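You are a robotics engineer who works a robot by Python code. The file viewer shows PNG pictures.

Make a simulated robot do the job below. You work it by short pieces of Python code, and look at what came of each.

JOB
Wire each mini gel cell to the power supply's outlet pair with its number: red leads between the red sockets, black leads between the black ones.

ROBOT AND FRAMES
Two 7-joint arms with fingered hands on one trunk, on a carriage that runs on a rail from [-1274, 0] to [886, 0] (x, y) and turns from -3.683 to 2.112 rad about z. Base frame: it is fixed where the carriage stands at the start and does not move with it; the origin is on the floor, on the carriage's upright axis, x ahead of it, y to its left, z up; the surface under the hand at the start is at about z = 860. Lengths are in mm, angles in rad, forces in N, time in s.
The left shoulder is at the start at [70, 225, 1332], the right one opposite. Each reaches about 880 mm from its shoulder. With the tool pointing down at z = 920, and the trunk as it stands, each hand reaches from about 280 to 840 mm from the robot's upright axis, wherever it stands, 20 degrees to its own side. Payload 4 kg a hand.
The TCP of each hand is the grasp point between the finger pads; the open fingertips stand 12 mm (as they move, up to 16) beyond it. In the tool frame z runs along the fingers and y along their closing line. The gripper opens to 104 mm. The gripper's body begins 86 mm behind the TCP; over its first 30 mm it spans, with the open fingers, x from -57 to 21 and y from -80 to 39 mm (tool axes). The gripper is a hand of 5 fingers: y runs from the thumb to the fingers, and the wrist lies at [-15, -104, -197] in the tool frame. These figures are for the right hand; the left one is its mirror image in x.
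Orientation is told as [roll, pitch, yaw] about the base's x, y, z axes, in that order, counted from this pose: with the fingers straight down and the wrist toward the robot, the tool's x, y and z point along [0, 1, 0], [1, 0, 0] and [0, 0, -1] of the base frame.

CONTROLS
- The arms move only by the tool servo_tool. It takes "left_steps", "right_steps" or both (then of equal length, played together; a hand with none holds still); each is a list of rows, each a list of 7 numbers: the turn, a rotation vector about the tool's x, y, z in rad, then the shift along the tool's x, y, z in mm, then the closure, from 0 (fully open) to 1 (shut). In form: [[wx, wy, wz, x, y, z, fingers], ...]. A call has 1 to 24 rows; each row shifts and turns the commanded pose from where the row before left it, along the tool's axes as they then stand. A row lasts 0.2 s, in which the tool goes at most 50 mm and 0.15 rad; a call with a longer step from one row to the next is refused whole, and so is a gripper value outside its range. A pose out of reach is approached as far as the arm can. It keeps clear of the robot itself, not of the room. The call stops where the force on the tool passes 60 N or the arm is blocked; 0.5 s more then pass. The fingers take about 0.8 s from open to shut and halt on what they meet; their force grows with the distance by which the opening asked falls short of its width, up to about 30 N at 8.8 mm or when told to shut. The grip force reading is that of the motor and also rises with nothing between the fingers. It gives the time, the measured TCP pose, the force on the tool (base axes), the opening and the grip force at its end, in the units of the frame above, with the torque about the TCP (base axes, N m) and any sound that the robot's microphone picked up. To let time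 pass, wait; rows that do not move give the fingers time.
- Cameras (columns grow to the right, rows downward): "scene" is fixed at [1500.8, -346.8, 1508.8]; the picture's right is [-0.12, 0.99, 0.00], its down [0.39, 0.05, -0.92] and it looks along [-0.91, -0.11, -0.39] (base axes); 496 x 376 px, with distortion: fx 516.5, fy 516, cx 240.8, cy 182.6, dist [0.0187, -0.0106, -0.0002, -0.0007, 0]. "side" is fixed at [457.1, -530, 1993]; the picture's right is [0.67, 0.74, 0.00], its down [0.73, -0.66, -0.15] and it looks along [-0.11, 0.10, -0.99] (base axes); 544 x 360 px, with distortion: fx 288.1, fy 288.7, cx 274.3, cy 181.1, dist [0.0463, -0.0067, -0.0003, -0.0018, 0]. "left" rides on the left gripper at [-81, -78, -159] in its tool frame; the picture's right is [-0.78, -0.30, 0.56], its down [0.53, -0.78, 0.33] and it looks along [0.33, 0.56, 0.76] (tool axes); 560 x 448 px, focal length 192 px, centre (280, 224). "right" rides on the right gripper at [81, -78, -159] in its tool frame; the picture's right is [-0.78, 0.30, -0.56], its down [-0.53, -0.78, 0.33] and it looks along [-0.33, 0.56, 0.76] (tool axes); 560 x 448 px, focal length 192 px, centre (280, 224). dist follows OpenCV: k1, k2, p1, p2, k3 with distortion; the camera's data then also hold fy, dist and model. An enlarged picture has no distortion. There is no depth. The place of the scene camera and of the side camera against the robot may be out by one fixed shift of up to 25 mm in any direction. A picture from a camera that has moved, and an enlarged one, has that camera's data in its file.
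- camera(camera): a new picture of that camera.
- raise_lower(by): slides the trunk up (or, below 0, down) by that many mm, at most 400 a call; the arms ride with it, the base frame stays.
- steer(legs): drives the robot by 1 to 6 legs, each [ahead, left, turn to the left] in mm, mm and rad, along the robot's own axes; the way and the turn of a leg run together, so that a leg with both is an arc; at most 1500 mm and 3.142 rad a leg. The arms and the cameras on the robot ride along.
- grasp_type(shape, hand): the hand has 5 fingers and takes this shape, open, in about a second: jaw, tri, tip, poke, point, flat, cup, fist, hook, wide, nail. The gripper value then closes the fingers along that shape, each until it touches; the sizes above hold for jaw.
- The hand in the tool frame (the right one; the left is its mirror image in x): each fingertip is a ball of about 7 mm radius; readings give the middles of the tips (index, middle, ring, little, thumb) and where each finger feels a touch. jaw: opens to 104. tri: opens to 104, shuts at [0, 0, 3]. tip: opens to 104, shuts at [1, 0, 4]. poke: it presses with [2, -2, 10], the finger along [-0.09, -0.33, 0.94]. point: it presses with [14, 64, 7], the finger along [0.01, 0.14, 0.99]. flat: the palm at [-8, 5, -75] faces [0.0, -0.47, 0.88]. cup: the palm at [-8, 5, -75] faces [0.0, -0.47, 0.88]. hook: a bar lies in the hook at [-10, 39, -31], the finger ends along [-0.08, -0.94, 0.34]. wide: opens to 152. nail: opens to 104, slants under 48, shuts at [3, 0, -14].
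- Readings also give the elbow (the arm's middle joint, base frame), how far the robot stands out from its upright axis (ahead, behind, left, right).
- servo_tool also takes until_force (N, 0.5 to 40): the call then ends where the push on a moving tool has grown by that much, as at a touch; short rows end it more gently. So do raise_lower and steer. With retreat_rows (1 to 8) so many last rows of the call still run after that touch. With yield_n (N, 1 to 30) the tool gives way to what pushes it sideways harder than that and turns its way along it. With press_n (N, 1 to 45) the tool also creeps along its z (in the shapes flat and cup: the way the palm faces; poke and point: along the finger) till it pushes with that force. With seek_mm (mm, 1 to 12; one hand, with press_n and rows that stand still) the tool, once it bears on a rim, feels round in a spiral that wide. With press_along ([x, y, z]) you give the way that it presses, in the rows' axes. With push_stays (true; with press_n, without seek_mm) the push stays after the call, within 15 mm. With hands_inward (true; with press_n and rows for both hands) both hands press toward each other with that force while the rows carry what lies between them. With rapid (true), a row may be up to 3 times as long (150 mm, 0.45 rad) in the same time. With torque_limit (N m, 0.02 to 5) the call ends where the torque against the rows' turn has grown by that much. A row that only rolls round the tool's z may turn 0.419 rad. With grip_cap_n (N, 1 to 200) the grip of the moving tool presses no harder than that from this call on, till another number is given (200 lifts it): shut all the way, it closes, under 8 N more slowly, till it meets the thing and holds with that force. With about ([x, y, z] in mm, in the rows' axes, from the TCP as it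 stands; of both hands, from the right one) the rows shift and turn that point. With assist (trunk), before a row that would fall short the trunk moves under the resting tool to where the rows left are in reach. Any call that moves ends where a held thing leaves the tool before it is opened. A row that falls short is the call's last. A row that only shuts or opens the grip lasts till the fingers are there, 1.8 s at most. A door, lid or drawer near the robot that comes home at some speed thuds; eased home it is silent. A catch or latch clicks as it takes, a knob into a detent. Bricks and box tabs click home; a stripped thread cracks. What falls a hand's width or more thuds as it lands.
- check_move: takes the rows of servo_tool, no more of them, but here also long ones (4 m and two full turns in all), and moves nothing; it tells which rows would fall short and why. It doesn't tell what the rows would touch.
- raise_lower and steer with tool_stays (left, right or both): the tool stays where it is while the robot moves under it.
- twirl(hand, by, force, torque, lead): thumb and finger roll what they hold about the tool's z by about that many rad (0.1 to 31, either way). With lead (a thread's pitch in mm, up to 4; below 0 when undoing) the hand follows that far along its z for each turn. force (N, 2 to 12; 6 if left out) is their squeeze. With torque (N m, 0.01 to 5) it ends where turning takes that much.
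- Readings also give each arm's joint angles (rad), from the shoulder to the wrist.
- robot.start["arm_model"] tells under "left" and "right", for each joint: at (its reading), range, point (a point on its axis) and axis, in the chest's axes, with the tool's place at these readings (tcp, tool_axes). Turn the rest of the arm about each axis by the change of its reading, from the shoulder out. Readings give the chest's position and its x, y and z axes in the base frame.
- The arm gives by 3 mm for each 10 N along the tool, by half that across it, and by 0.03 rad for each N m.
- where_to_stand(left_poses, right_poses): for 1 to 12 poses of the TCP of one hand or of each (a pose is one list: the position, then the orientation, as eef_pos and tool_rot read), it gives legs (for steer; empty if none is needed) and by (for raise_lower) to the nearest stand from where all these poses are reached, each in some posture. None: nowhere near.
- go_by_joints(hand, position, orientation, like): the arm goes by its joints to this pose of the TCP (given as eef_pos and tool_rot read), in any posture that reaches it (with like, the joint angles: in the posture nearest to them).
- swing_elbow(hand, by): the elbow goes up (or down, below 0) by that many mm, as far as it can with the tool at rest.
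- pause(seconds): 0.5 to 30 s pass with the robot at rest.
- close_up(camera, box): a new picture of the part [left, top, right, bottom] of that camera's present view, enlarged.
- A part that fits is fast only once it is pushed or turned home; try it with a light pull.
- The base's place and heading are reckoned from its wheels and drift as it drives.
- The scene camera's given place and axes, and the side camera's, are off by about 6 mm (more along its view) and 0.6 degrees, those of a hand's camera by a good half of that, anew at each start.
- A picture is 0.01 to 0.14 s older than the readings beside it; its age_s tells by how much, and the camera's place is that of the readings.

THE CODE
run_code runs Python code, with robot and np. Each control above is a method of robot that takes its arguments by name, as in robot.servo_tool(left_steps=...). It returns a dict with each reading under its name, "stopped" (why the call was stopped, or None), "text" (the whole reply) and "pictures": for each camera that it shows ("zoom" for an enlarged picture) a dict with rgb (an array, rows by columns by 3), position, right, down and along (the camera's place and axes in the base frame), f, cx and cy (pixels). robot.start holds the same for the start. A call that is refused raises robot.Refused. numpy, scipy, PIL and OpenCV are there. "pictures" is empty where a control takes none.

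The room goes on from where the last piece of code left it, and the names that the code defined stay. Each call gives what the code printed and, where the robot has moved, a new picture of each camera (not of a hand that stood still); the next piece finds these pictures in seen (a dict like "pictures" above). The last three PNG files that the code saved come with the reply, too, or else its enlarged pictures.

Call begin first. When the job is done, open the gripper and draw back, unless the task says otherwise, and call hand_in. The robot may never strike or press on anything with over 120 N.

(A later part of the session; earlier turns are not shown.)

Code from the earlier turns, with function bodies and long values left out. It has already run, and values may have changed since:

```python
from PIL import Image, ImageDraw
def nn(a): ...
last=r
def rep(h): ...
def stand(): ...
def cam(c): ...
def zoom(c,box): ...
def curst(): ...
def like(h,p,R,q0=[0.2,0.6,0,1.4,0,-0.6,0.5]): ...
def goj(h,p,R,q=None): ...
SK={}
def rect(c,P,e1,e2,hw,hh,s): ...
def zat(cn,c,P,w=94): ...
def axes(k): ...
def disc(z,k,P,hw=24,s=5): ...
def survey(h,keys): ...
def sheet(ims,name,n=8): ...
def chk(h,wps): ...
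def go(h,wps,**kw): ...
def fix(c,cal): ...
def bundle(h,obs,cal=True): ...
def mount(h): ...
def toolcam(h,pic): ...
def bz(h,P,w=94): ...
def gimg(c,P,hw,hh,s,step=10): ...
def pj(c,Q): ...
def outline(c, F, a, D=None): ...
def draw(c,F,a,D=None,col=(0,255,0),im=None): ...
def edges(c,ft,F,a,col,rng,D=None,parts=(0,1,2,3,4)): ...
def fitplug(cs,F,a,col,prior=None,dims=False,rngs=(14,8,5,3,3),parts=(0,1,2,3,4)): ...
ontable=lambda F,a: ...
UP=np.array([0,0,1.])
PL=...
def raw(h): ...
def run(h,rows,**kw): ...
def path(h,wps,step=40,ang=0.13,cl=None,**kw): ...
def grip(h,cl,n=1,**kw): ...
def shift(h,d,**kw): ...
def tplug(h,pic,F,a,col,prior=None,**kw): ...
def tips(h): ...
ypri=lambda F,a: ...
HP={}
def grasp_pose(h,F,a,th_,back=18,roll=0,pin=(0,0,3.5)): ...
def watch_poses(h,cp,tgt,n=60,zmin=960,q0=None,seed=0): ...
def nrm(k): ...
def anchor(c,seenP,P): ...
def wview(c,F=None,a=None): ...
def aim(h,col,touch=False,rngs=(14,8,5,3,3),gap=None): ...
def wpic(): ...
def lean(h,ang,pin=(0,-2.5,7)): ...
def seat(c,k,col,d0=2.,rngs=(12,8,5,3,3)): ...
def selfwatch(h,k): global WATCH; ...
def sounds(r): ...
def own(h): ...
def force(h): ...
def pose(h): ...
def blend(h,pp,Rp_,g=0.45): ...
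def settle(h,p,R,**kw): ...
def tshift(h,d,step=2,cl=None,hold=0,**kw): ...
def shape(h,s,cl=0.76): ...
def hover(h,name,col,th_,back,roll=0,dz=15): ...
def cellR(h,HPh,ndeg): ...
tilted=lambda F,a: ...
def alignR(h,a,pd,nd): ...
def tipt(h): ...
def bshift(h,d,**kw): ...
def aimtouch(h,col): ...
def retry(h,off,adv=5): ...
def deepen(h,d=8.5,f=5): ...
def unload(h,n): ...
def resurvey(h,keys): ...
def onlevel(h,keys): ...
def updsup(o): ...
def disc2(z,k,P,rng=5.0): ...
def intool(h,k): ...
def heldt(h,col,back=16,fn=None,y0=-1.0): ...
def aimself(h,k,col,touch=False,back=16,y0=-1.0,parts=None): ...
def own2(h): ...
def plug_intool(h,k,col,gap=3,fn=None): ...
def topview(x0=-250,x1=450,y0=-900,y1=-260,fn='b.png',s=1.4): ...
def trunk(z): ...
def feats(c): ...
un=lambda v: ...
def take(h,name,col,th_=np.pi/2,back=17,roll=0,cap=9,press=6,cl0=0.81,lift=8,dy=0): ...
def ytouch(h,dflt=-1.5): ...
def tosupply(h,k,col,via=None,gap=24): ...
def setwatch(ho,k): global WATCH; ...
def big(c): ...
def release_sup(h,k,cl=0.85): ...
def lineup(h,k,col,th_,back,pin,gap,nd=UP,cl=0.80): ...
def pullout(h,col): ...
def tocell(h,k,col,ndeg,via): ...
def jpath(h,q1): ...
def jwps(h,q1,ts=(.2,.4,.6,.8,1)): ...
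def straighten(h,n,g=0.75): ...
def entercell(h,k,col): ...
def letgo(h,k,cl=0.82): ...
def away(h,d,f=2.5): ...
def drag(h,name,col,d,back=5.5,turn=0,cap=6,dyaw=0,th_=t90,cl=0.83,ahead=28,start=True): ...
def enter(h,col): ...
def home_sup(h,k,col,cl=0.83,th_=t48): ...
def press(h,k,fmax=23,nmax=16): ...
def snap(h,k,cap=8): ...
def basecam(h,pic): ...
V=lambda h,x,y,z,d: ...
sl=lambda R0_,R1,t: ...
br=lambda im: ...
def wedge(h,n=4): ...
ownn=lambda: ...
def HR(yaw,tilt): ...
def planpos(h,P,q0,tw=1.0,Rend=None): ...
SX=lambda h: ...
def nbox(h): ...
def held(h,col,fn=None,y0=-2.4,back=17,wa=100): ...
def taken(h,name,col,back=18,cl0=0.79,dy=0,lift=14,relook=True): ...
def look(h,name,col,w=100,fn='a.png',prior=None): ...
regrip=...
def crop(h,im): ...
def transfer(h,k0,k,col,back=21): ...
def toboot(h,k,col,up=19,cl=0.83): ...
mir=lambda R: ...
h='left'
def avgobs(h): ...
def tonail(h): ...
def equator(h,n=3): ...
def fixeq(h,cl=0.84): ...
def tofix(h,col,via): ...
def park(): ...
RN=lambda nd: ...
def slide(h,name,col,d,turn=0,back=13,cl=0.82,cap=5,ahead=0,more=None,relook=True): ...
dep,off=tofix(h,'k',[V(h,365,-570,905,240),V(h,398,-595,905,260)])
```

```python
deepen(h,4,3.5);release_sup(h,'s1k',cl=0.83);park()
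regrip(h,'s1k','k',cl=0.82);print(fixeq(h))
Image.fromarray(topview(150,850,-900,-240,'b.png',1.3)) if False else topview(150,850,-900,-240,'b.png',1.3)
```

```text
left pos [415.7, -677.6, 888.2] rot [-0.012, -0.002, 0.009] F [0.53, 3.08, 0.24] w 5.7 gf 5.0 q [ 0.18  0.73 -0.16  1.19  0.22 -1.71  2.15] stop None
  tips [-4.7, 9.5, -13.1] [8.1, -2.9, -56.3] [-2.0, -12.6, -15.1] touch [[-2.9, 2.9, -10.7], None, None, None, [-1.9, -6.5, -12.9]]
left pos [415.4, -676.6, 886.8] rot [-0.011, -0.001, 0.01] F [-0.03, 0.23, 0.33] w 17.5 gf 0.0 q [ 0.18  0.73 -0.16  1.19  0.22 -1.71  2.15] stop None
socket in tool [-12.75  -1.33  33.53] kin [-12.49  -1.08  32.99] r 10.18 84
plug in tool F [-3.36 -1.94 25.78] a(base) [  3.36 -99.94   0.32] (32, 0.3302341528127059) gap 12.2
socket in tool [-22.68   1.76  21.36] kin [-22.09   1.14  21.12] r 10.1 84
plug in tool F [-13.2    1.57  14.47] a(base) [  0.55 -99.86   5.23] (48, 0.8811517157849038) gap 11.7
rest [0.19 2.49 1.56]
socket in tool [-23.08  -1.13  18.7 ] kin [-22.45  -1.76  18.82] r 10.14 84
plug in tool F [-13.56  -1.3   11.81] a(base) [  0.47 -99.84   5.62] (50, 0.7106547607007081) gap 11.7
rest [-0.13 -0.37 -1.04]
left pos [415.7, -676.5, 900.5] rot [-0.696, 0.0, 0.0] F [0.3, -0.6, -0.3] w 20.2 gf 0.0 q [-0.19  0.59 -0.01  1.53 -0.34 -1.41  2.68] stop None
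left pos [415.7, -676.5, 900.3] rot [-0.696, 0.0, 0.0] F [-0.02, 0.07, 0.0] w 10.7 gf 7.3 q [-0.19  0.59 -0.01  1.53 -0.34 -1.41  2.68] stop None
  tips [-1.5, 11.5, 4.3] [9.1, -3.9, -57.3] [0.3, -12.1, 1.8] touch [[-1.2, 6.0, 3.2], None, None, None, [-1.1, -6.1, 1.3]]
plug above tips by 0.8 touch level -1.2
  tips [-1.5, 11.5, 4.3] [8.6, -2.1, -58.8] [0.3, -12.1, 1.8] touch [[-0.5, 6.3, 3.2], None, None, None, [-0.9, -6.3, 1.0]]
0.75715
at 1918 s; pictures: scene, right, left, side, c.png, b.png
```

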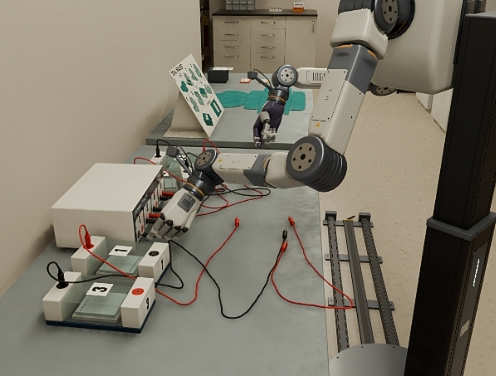

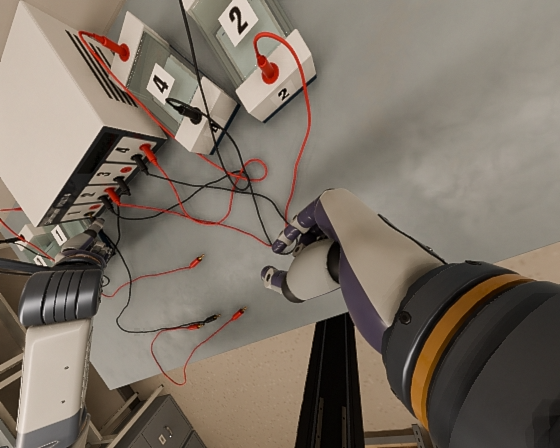

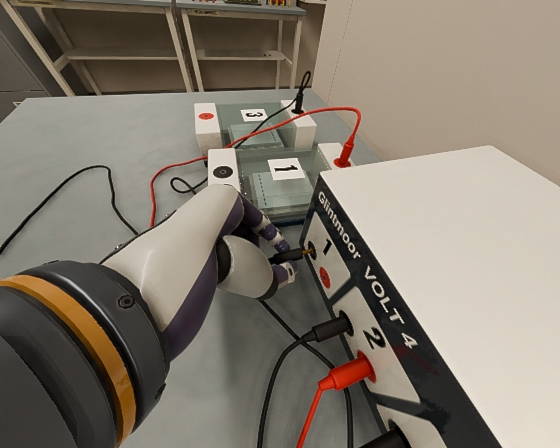

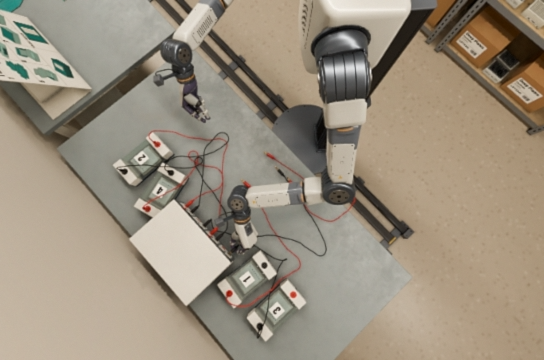

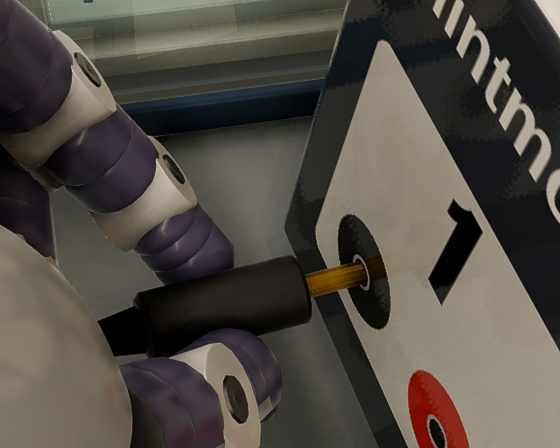

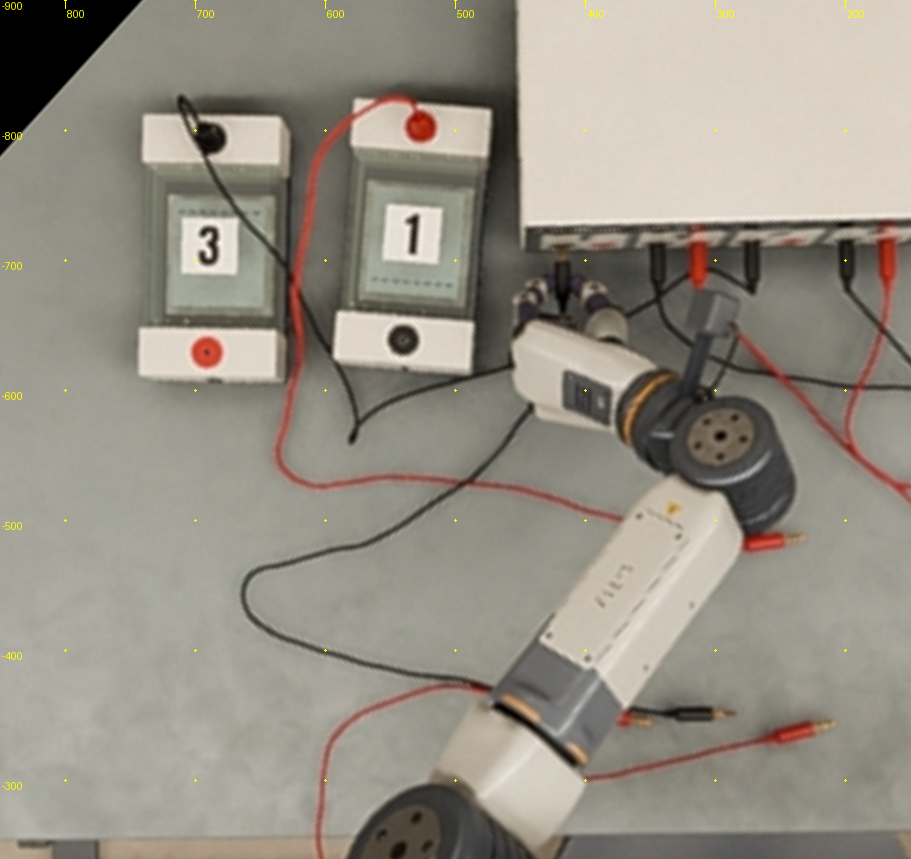

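```python
im=pullout(h,'k')
p,R=raw(h);go(h,[(p+[-5,18,36],R)],step=8)
aE=HP[h][1];print(aE)
q=like(h,[500,-560,1015],alignR(h,aE,-UP,nn(165)));print(q)
W=jwps(h,q)
for p_,R_ in W: print(p_.round(0),(R_@aE).round(2))
print(chk(h,[(p_+[0,0,20*(i<3)+10*(i==3)],R_) for i,(p_,R_) in enumerate(W)])['text'][:400])
```

```text
tips [-1.5, 10.2, 3.9] [8.6, -2.1, -58.8] [0.5, -11.2, 1.9] touch [[-2.1, 5.1, 2.7], None, None, None, [-1.1, -5.4, 1.5]]
left pos [415.3, -667.9, 900.5] rot [-0.696, 0.0, 0.0] F [-0.6, -0.3, 0.1] w 9.9 gf 12.2 q [-0.21  0.58 -0.01  1.56 -0.35 -1.42  2.69] stop None
left pos [415.8, -649.5, 899.9] rot [-0.696, 0.0, 0.0] F [-0.4, -0.2, 0.3] w 9.9 gf 12.3 q [-0.26  0.54  0.03  1.61 -0.39 -1.42  2.67] stop None
  tips [-1.1, 9.9, 3.6] [8.6, -2.1, -58.8] [-2.6, -11.4, 1.9] touch [[-2.0, 5.9, 2.0], None, None, None, [-2.1, -6.2, 1.0]]
held F [-15.41   0.38  11.93] a [-80.98   2.95  58.59] mid [-2.46 -0.1   2.56] tip [-29.99   0.91  22.48] (69, 0.30064984246594995)
[-0.81  0.02  0.59]
ik [-0.53  0.16  0.56  2.14 -0.48 -1.07 -0.12] 0.0 0.38 elbow [ 474. -117. 1115.]
[-0.53  0.16  0.56  2.14 -0.48 -1.07 -0.12]
[ 399. -616.  934.] [-0.3  -0.93 -0.2 ]
[ 405. -601.  941.] [-0.51 -0.73 -0.46]
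[ 427. -586.  956.] [-0.53 -0.46 -0.72]
[ 460. -572.  980.] [-0.35 -0.2  -0.92]
[ 500. -560. 1015.] [ 0.  0. -1.]
every row is in reach
left fingertips at the last pose, as now bent (base frame): [[500.0, -569.0, 1011.0], [459.0, -547.0, 1057.0], [463.0, -546.0, 1074.0], [468.0, -545.0, 1086.0], [504.0, -549.0, 1014.0]]
at 1925 s; pictures: scene, left, side, 2592_zoom.png
```

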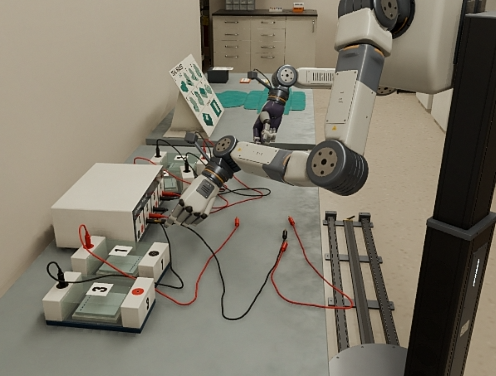

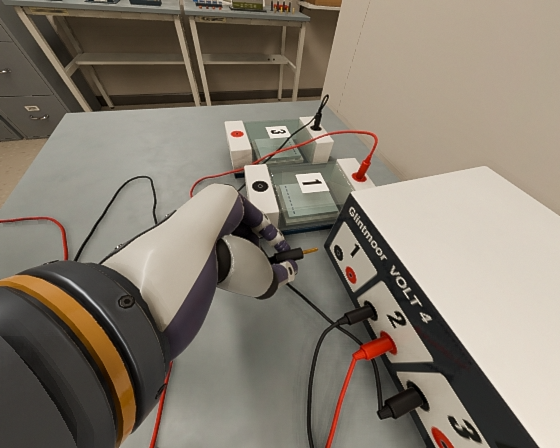

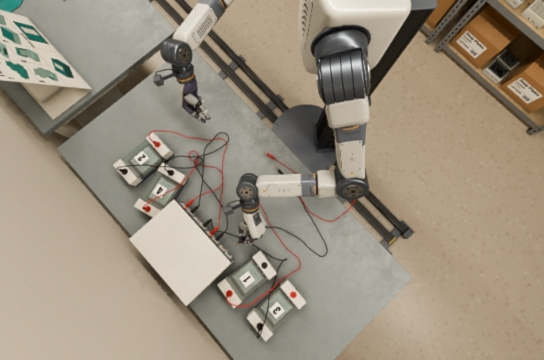

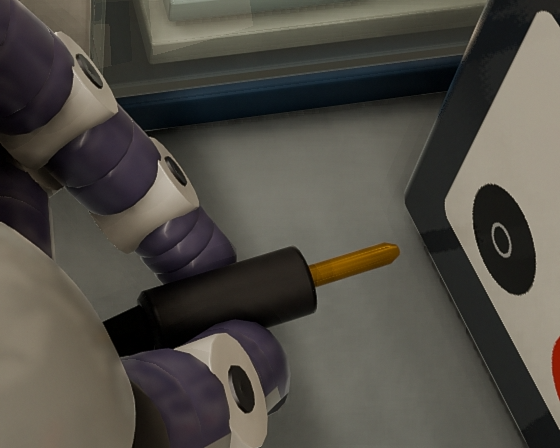

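```python
go(h,[(p_+[0,0,20*(i<3)+10*(i==3)],R_) for i,(p_,R_) in enumerate(W)],step=12,ang=0.07);rep(h);tips(h)
trunk(1355);rep(h)
RN=lambda nd:alignR(h,aE,-UP,nn(nd))
for nd in (120,135,150,165):
    Rk=RN(nd);pc=SK['c1k']+[0,0,25]-Rk@tipt(h)
    t=chk(h,[(np.array([510,-585,1005.]),Rk),(pc,Rk),(pc-[0,0,48],Rk)])['text'];print(nd,t.split('\n')[0][:200]);like(h,pc-[0,0,40],Rk)
```

```text
left pos [499.8, -558.6, 1013.3] rot [0.938, 0.01, -1.834] F [-0.5, 0.1, 1.0] w 9.7 gf 11.6 q [-0.89  1.55 -0.19  2.14 -0.04 -1.55  1.39] stop None
  tips [-1.1, 9.9, 3.6] [8.6, -2.1, -58.8] [0.4, -10.3, 2.2] touch [[-2.4, 6.7, 1.2], None, None, None, [-1.3, -6.2, 2.2]]
trunk [197.3, -0.2, 1357.6] None
left pos [500.2, -559.5, 1014.1] rot [0.937, 0.009, -1.833] F [0.4, 0.2, -0.7] w 9.8 gf 12.1 q [-0.7   1.92 -0.5   2.28  0.16 -1.52  1.68] stop None
120 every row is in reach
ik [-0.47  0.19  1.    1.8   1.04 -0.72 -1.81] 0.0 0.59 elbow [ 477. -141. 1057.]
135 every row is in reach
ik [-0.45  0.16  0.9   1.88  0.5  -0.63 -1.23] 0.0 0.56 elbow [ 464. -138. 1052.]
150 every row is in reach
ik [-0.42  0.19  0.76  1.91 -0.07 -0.72 -0.6 ] 0.0 0.59 elbow [ 465. -152. 1050.]
165 every row is in reach
ik [-0.35  0.25  0.64  1.88 -0.4  -0.96 -0.22] 0.0 0.64 elbow [ 461. -182. 1045.]
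at 1935 s; pictures: scene, left, side
```

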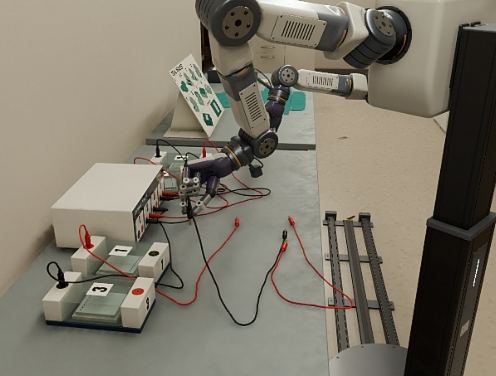

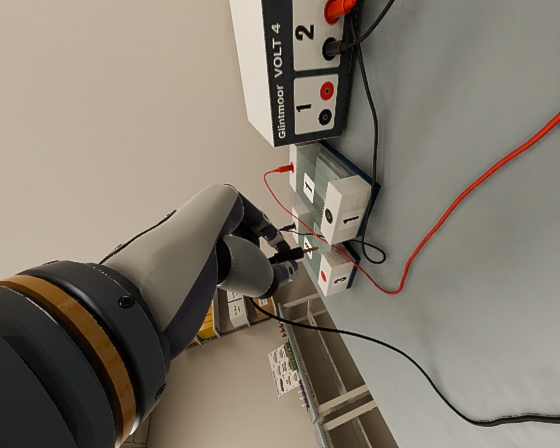

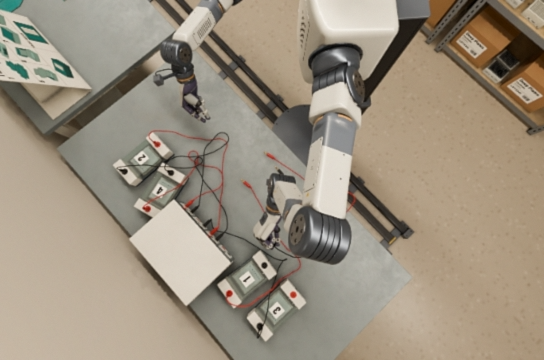

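```python
for nd in (135,145):
    Rk=RN(nd);pc=SK['c1k']+[0,0,25]-Rk@tipt(h)-[0,0,48]
    print(nd,'tcp',pc.round(0),'cam',(pc+Rk@np.array([-81,-78,-159.])).round(0),'wrist',(pc+Rk@np.array([15,-104,-197.])).round(0))
nd=140
im=tocell(h,'c1k','k',nd,[(np.array([505,-580,1005.]),RN(nd))])
```

```text
135 tcp [ 531. -635.  934.] cam [ 461. -456.  964.] wrist [ 497. -457. 1064.]
145 tcp [ 531. -635.  934.] cam [ 431. -471.  964.] wrist [ 467. -466. 1064.]
every row is in reach
left pos [531.3, -633.7, 980.9] rot [0.94, 0.019, -2.267] F [-0.9, -0.3, -0.5] w 9.8 gf 12.8 q [-0.8   1.97 -0.68  2.   -0.38 -1.19  1.85] stop None
  tips [-1.1, 9.5, 3.3] [8.6, -2.1, -58.8] [-1.4, -11.1, 1.6] touch [[-2.0, 5.3, 2.1], None, None, None, [-2.1, -6.0, 1.4]]
held F [-15.56  -0.61  10.81] a [-82.12  -1.95  57.03] mid [-2.42 -0.29  1.68] tip [-30.34  -0.96  21.07] (68, 0.40210644260718764)
at 1939 s; pictures: scene, left, side, 2609_zoom.png
```

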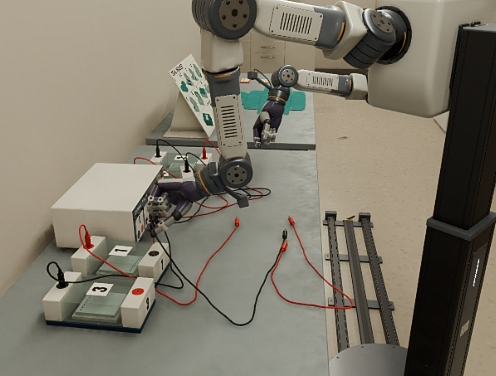

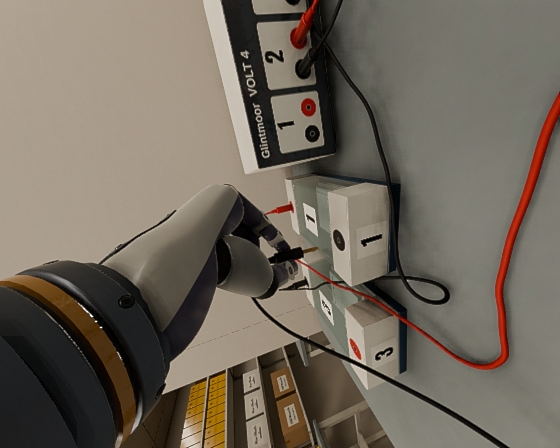

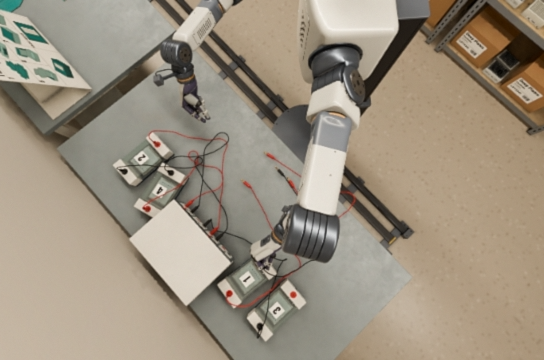

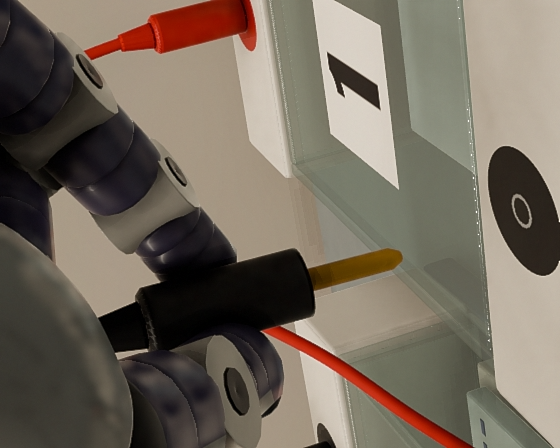

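```python
r,off=entercell(h,'c1k','k');print(off)
```

```text
straightened [-1.93  0.21  0.  ]
tip-socket [ 2.66  5.14 25.88] kin [ 2.98  5.02 25.12] a [  7.91   7.36 -99.41] (78, 0.4838580910100073) disc 11.8 90
tip-socket [0.51 0.65 4.66] kin [0.79 0.41 5.26] a [  8.7    8.46 -99.26] (78, 0.3661892984377684) disc 11.86 90
tip-socket [-3.72 -8.95  2.  ] kin [-2.46 -9.12  2.03] a [ -5.4    1.45 -99.84] (79, 1.461768363224582) disc 11.88 90
tip-socket [-1.95  4.83  4.42] kin [-0.92  4.54  4.97] a [ -5.51  -1.35 -99.84] (66, 0.35282505090091365) disc 11.97 86
left pos [531.9, -630.1, 955.8] rot [0.957, -0.004, -2.266] F [-0.1, -0.2, 2.4] w 9.0 gf 12.6 q [-0.77  1.83 -0.64  1.95 -0.44 -1.2   1.74] stop stopped in row 9 (left hand): the force on the tool changed by as much as was asked; the commanded pose now lies on the row's line, as far along as the tool got
tip depth by reading 1.1
tip-socket [1.44 7.49 0.2 ] kin [3.25 6.25 0.02] a [  6.02   3.86 -99.74] (68, 0.40463043157619405) disc 11.88 85
[1.44 7.49 0.  ]
at 1946 s; pictures: scene, left, side, a.png
```

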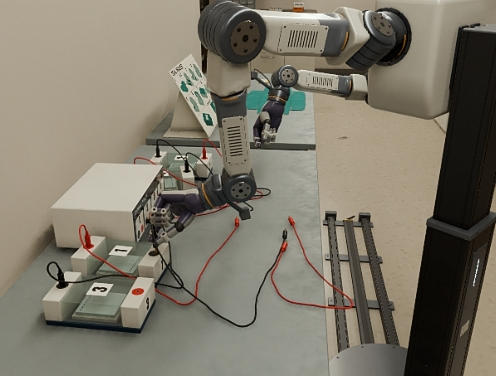

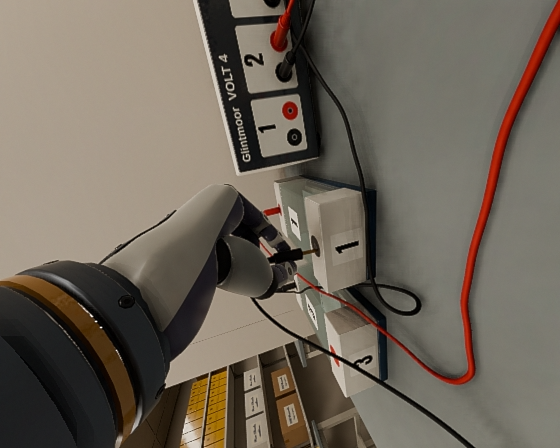

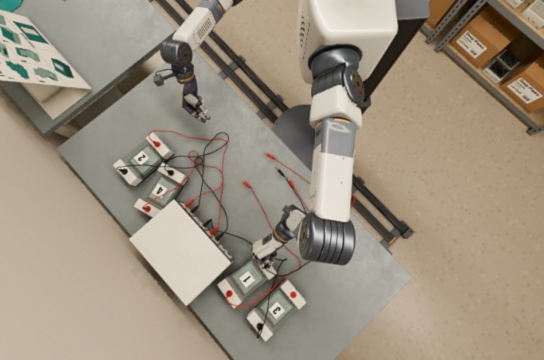

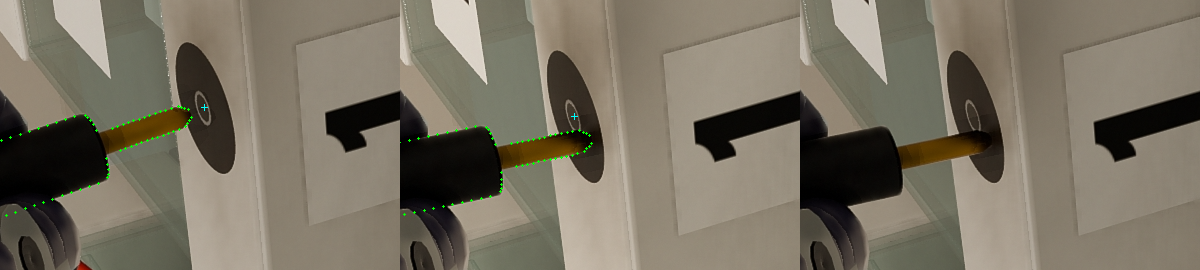

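```python
y0=ytouch(h,-1)
bshift(h,[0,0,2.0],step=1,hold=1);bshift(h,-off*0.95,step=2,hold=1)
r=bshift(h,[0,0,-9],step=1,until_force=2.2);rep(h);p,R=raw(h);print('depth',-(p+R@tipt(h)-SK['c1k'])[2])
off,im=aimself(h,'c1k','k',touch=True,y0=y0);sheet([im,own2(h)[130:400,120:520]],'a.png',2)
```

```text
left pos [530.4, -637.0, 950.0] rot [0.955, -0.004, -2.264] F [0.2, -0.7, 0.7] w 9.0 gf 12.0 q [-0.76  1.8  -0.61  1.92 -0.43 -1.17  1.71] stop stopped in row 9 (left hand): the force on the tool changed by as much as was asked; the commanded pose now lies on the row's line, as far along as the tool got
depth 5.784841855299533
tip-socket [-7.67 15.38  0.2 ] kin [ 1.91 -0.83 -5.95] a [  5.97   3.89 -99.75] (66, 0.4007542655871443) disc 11.75 85
at 1951 s; pictures: scene, left, side, a.png
```

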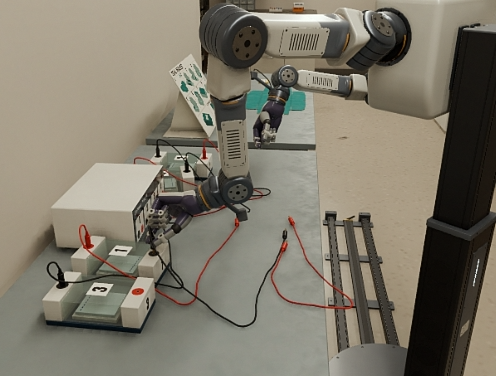

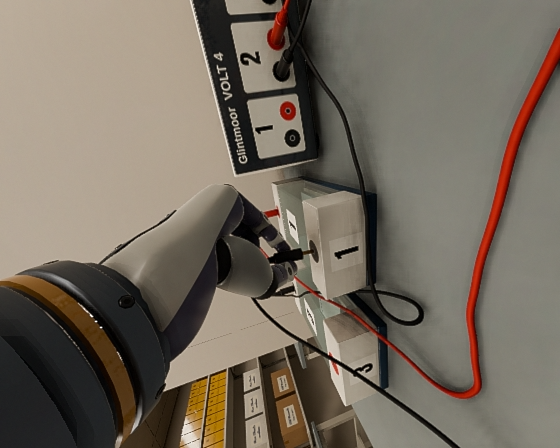

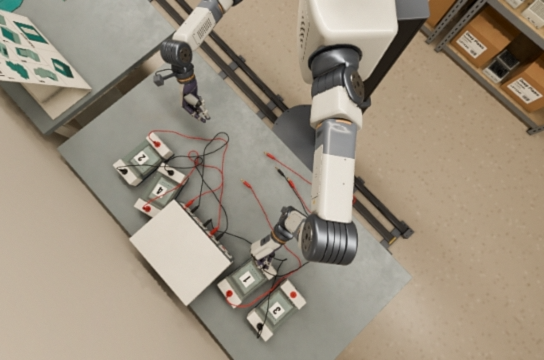

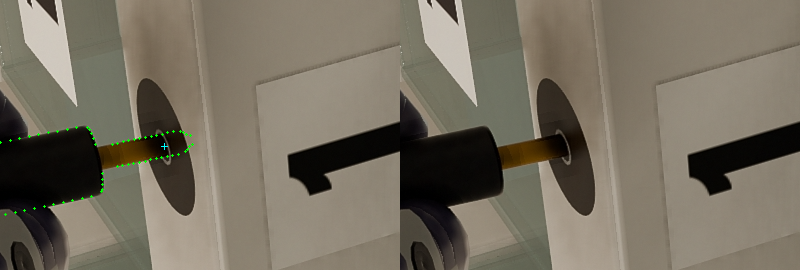

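```python
r=bshift(h,[0,0,-5],step=1,until_force=3.5);rep(h)
ok=toboot(h,'c1k','k');print(ok)
if ok: snap(h,'c1k')
```

```text
left pos [530.0, -637.9, 950.1] rot [0.955, -0.004, -2.266] F [0.9, 0.5, 1.5] w 9.0 gf 12.3 q [-0.76  1.79 -0.61  1.92 -0.44 -1.17  1.71] stop stopped in row 5 (left hand): the force on the tool changed by as much as was asked; the commanded pose now lies on the row's line, as far along as the tool got
socket in tool [-41.37  -3.27  27.53] kin [-41.2   -2.68  28.16] r 11.77 85
plug in tool F [-31.33  -3.2   20.99] a(base) [ -1.88   1.67 -99.97] (50, 1.0126705109530934) gap 12.0
to boot [-0.43 -2.03 -1.65]
socket in tool [-40.75  -0.1   30.26] kin [-40.67  -0.18  29.47] r 11.98 85
plug in tool F [-30.63  -0.09  23.54] a(base) [ -1.56   1.05 -99.98] (50, 0.8322679543379915) gap 12.1
to boot [0.14 0.99 0.7 ]
socket in tool [-40.15  -1.49  29.04] kin [-40.52  -1.18  28.89] r 11.88 85
plug in tool F [-30.11  -1.42  22.49] a(base) [ -1.91   1.67 -99.97] (50, 0.9658439187355345) gap 12.0
to boot [ 0.8  -0.26 -0.15]
left pos [530.3, -635.8, 969.0] rot [0.955, -0.004, -2.264] F [0.1, -0.1, -0.5] w 18.7 gf 0.1 q [-0.73  1.88 -0.69  1.97 -0.42 -1.19  1.77] stop None
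True
left pos [530.1, -635.8, 969.4] rot [0.955, -0.004, -2.266] F [0.15, -0.12, 0.61] w 0.0 gf 2.9 q [-0.73  1.88 -0.69  1.97 -0.42 -1.19  1.77] stop None
  tips [-2.1, 4.7, 3.9] [7.2, -3.6, -53.2] [-0.8, -6.0, 3.6] touch None
  F [-0.4   0.27  4.12] ht 44.2 None []
  F [0.06 0.48 4.39] ht 43.5 None []
  F [0.48 2.04 7.48] ht 42.7 ([-3.3, 2.3, 6.0], None) []
  F [-0.48  1.05  7.59] ht 41.4 ([-3.9, 2.2, 5.3], None) []
  F [-0.16  2.4  10.25] ht 37.9 ([-3.4, 0.3, 5.4], None) []
  F [-0.34  1.59  9.5 ] ht 37.8 ([-3.4, 1.3, 5.0], None) []
  F [ 0.76  2.2  12.53] ht 36.5 ([-4.1, 0.5, 5.1], None) []
  F [-0.15  0.24  9.36] ht 35.3 ([-3.0, 2.2, 5.3], None) ['heard: snap']
  tips [-2.3, 2.0, 4.1] [8.4, -1.3, -58.5] [2.2, -3.0, 4.1] touch [[-3.0, 2.2, 5.3], None, None, None, None]
SNAP
at 1969 s; pictures: scene, left, side, b.png, a.png
```

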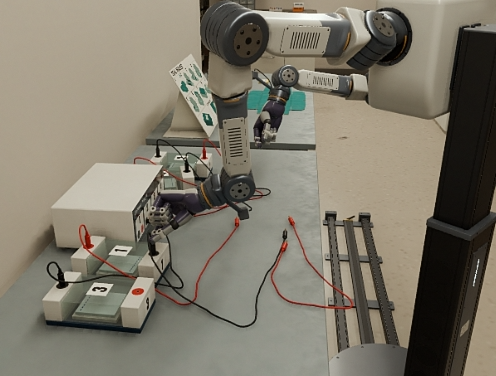

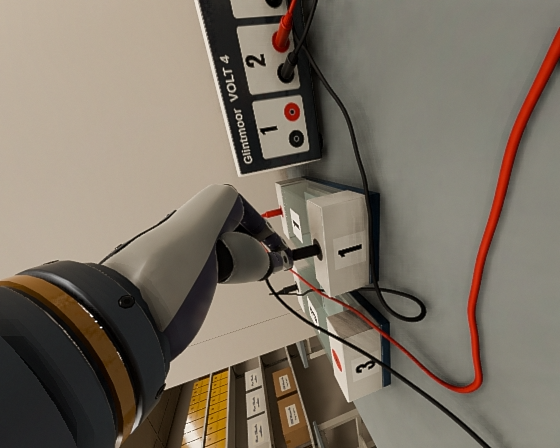

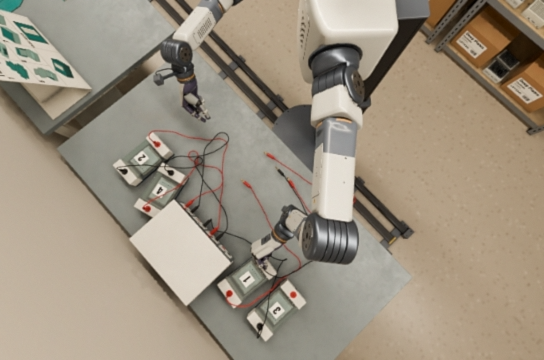

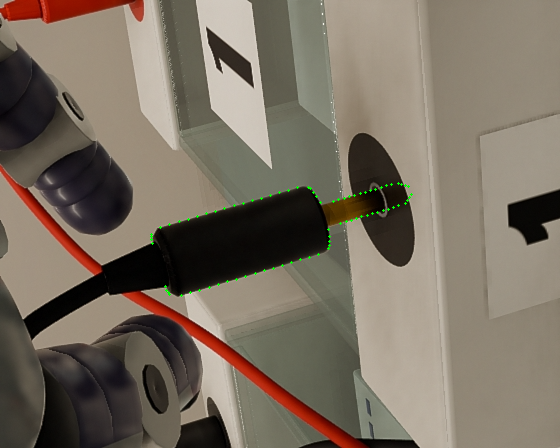

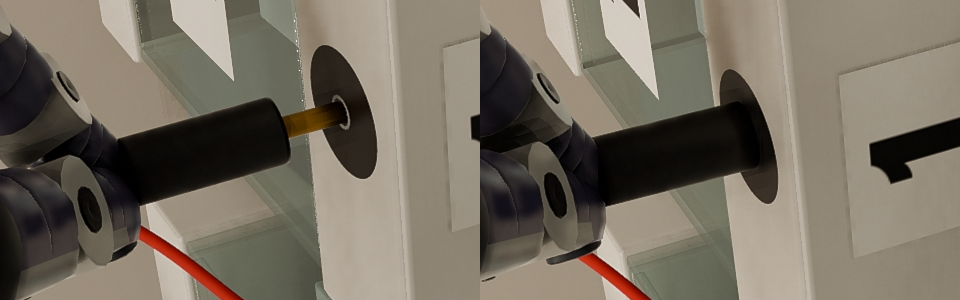

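```python
letgo(h,'c1k');a=own2(h)
n_=np.array(nn(nd));away(h,n_*20+[0,0,8]);b=own2(h);rep(h);sheet([a,b],'a.png',2)
```

```text
left pos [527.9, -634.2, 956.3] rot [0.957, -0.01, -2.267] F [0.11, 0.53, 1.17] w 21.5 gf 0.0 q [-0.73  1.81 -0.65  1.94 -0.44 -1.19  1.72] stop None
  tips [-0.3, 17.3, 3.6] [7.2, -4.8, -47.9] [0.2, -18.0, 2.6] touch None
left pos [515.1, -621.2, 962.7] rot [0.957, -0.01, -2.267] F [0.8, -0.1, -0.1] w 21.5 gf 0.1 q [-0.72  1.82 -0.66  2.01 -0.42 -1.24  1.69] stop None
at 1973 s; pictures: scene, left, side, a.png
```

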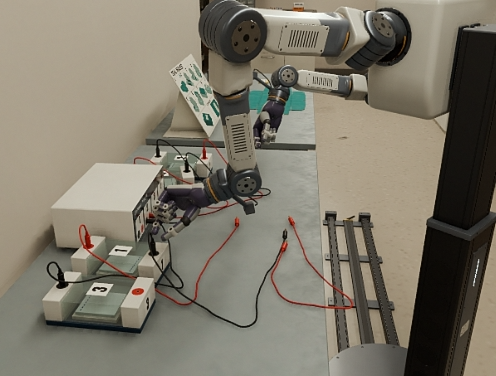

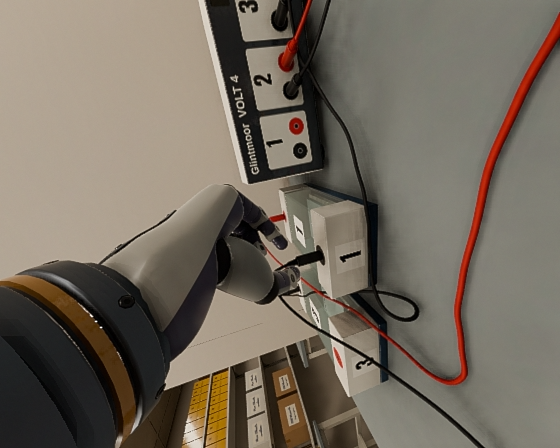

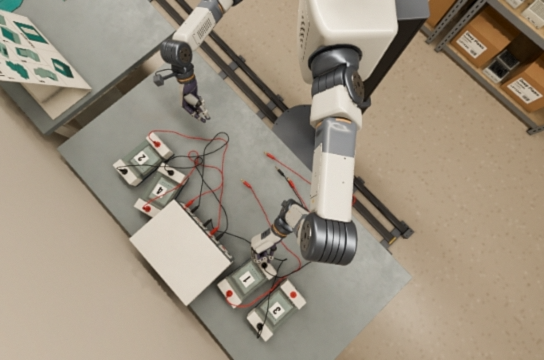

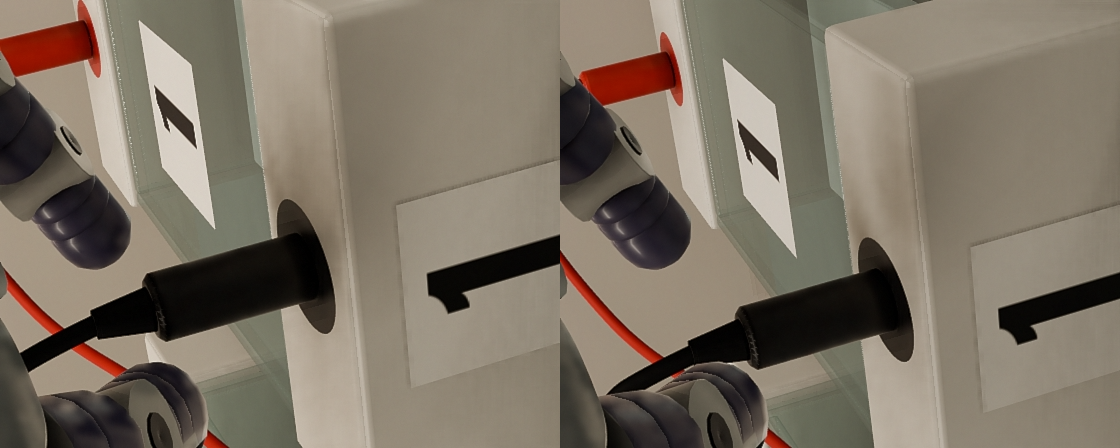

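```python
away(h,n_*30+[0,0,25]);away(h,n_*20+[0,0,25]);rep(h)
go(h,[(np.array([480,-560,1035.]),RN(150))],step=14);rep(h)
trunk(1412);rep(h)
print(PL)
```

```text
left pos [477.4, -588.7, 1012.2] rot [0.957, -0.01, -2.267] F [0.7, 0.5, -0.5] w 21.5 gf 0.0 q [-0.65  1.98 -0.72  2.26 -0.33 -1.38  1.69] stop None
left pos [480.6, -559.1, 1033.4] rot [0.94, 0.022, -2.094] F [-1.1, 0.4, -0.5] w 21.5 gf 0.1 q [-0.6   2.02 -0.7   2.38 -0.1  -1.46  1.69] stop None
trunk [197.7, 0.6, 1412.0] None
left pos [480.6, -561.5, 1034.1] rot [0.94, 0.022, -2.092] F [-0.5, -0.7, -0.3] w 21.5 gf 0.2 q [-0.73  1.76 -0.54  2.23 -0.19 -1.48  1.52] stop None
{'E1': (array([ 271.16, -567.13,  865.5 ]), array([ 0.97,  0.24, -0.  ])), 'E2': (array([ 240.2 , -652.67,  865.5 ]), array([ 0.78, -0.62,  0.  ])), 'F1': (array([ 371.44, -633.82,  865.5 ]), array([ 0.96, -0.28,  0.  ])), 'F2': (array([ 172.24, -537.71,  865.5 ]), array([ 1.  , -0.07,  0.  ])), 'G1': (array([ 246.74, -408.52,  865.5 ]), array([1., 0., 0.])), 'G2': (array([ 247.4 , -384.48,  865.5 ]), array([ 0.99, -0.15,  0.  ])), 'H1': (array([ 273.63, -526.08,  865.5 ]), array([ 0.83, -0.56,  0.  ])), 'H2': (array([ 201.52, -389.67,  865.5 ]), array([0.89, 0.45, 0.  ])), 'A1': (array([ 328.28, -558.96,  865.49]), array([-0.94, -0.33,  0.  ])), 'A2': (array([ 330.84, -487.79,  865.49]), array([-0.99, -0.16,  0.  ])), 'B1': (array([ 392.97, -511.28,  865.5 ]), array([-0.96, -0.29,  0.  ])), 'B2': (array([ 245.98, -486.36,  865.5 ]), array([-0.99, -0.14,  0.  ])), 'C1': (array([ 305.43, -438.95,  865.5 ]), array([-0.98, -0.19,  0.  ])), 'C2': (array([ 302.21, -358.04,  865.49]), array([-1.  ,  0.01,  0.  ])), 'D1': (array([ 370.61, -325.75,  865.5 ]), array([-1.  ,  0.05,  0.  ])), 'D2': (array([ 224.61, -341.22,  865.5 ]), array([-0.97,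 -0.25,  0.  ]))}
at 1981 s; pictures: scene, left, side
```

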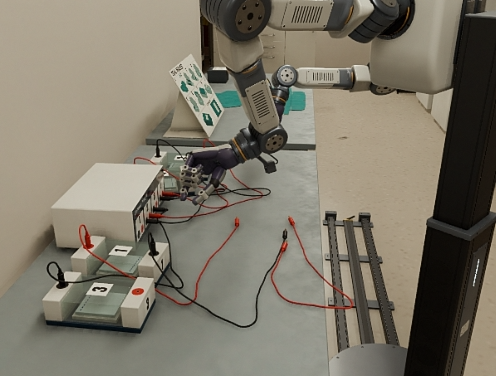

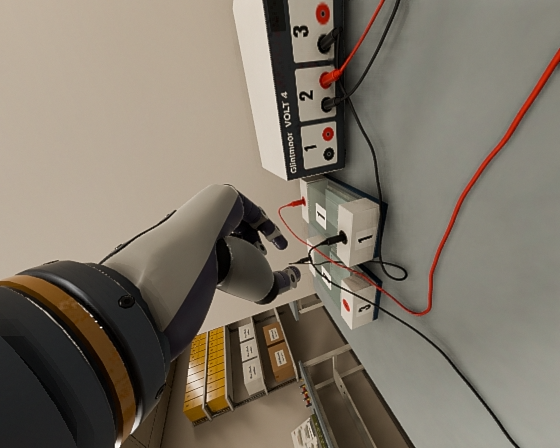

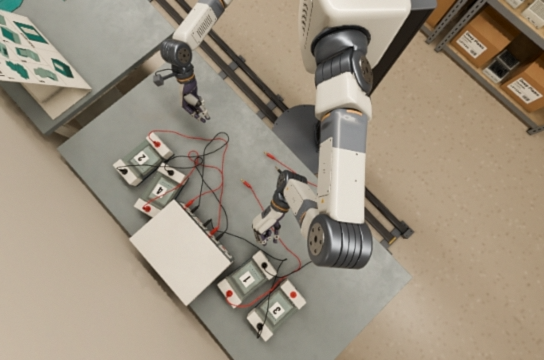

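```python
pv,Rv=V(h,380,-520,990,200)
q=like(h,pv,Rv);W=jwps(h,q)
for p_,R_ in W: print(p_.round(0),R_[:,2].round(2))
t=chk(h,W)['text'];print(t[:300])
if t.startswith('every') and min(p_[2] for p_,_ in W)>960:
    go(h,W,step=18,ang=0.1);rep(h);print(last['left_elbow'] if 'left_elbow' in last else [k for k in last])
topview(150,850,-900,-200,'b.png',1.3);
```

```text
ik [-0.53  0.21  0.51  2.27 -0.02 -1.38  0.77] 0.0 0.25 elbow [ 485. -130. 1117.]
[ 418. -544. 1003.] [ 0.59 -0.28 -0.75]
[ 371. -543.  997.] [ 0.45 -0.19 -0.87]
[ 351. -547. 1002.] [ 0.29 -0.12 -0.95]
[ 357. -543. 1003.] [ 0.14 -0.06 -0.99]
[ 380. -520.  990.] [-0.  0. -1.]
every row is in reach
left fingertips at the last pose, as now bent (base frame): [[385.0, -535.0, 986.0], [386.0, -512.0, 1038.0], [401.0, -504.0, 1046.0], [412.0, -499.0, 1052.0], [373.0, -502.0, 987.0]]
left pos [378.6, -519.5, 990.0] rot [0.0, 0.002, -1.223] F [-0.1, 0.8, 0.4] w 21.5 gf 0.0 q [-0.97  1.14  0.23  2.27  0.17 -1.3   1.84] stop None
[628.1, -316.3, 1316.4]
at 1985 s; pictures: scene, left, side, b.png
```

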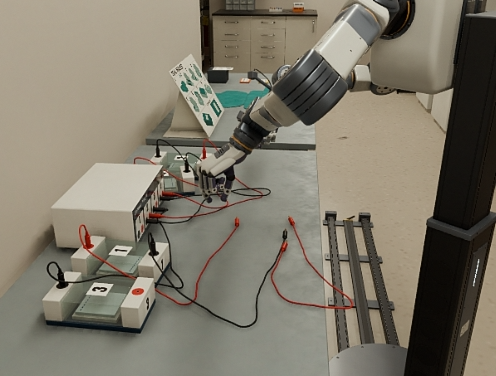

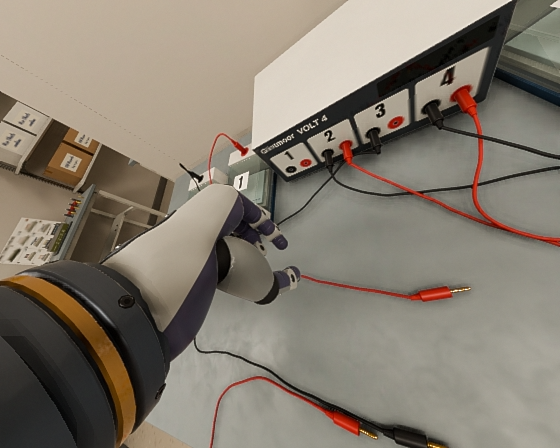

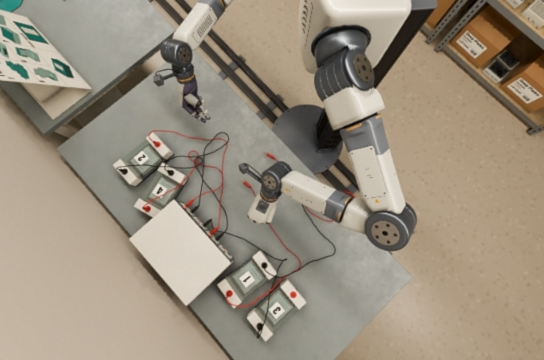

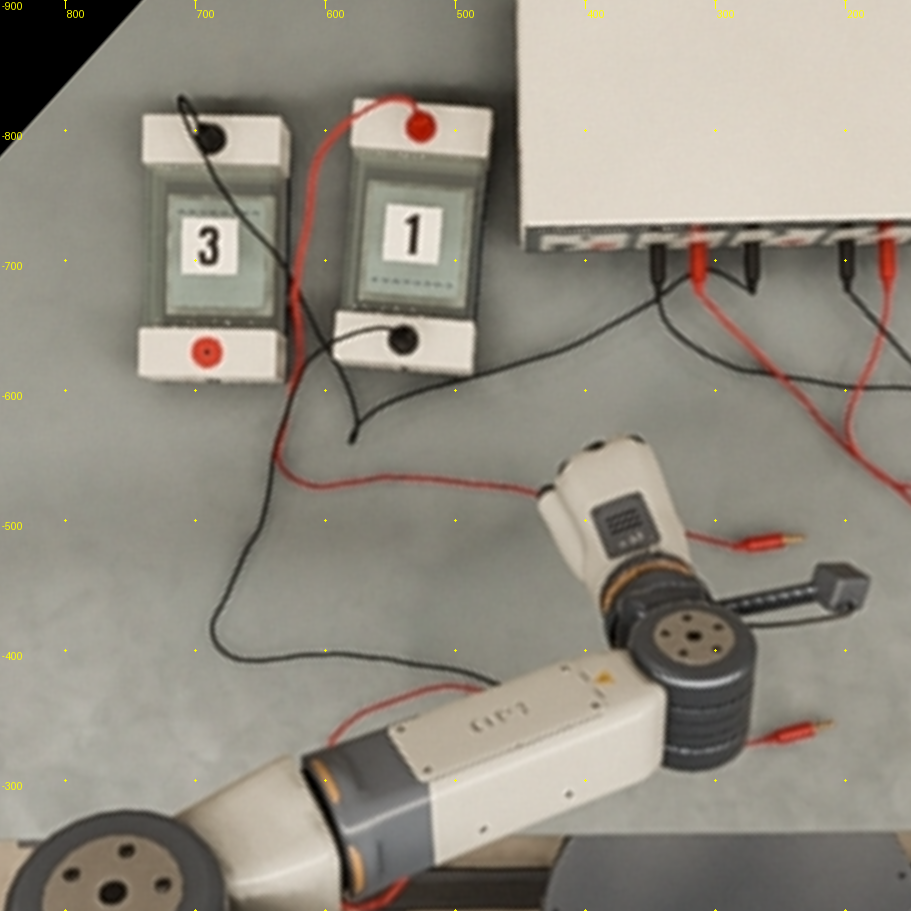

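```python
go(h,[V(h,340,-440,945,185)],step=18);rep(h)
c=bz(h,np.array([380,-350,865.]),300);Image.fromarray(c['rgb']).save('c.png')
z=robot.close_up(camera='scene',box=[240,200,370,330]);Image.fromarray(z['pictures']['zoom']['rgb']).save('a.png')
topview(150,850,-700,-150,'b.png',1.3);
```

```text
left pos [339.9, -439.2, 943.1] rot [0.001, -0.002, -1.489] F [-0.8, -0.6, -0.4] w 21.5 gf 0.1 q [-0.87  1.04 -0.15  2.31 -0.2  -1.23  1.8 ] stop None
at 1986 s; pictures: scene, left, side, c.png, a.png, b.png
```

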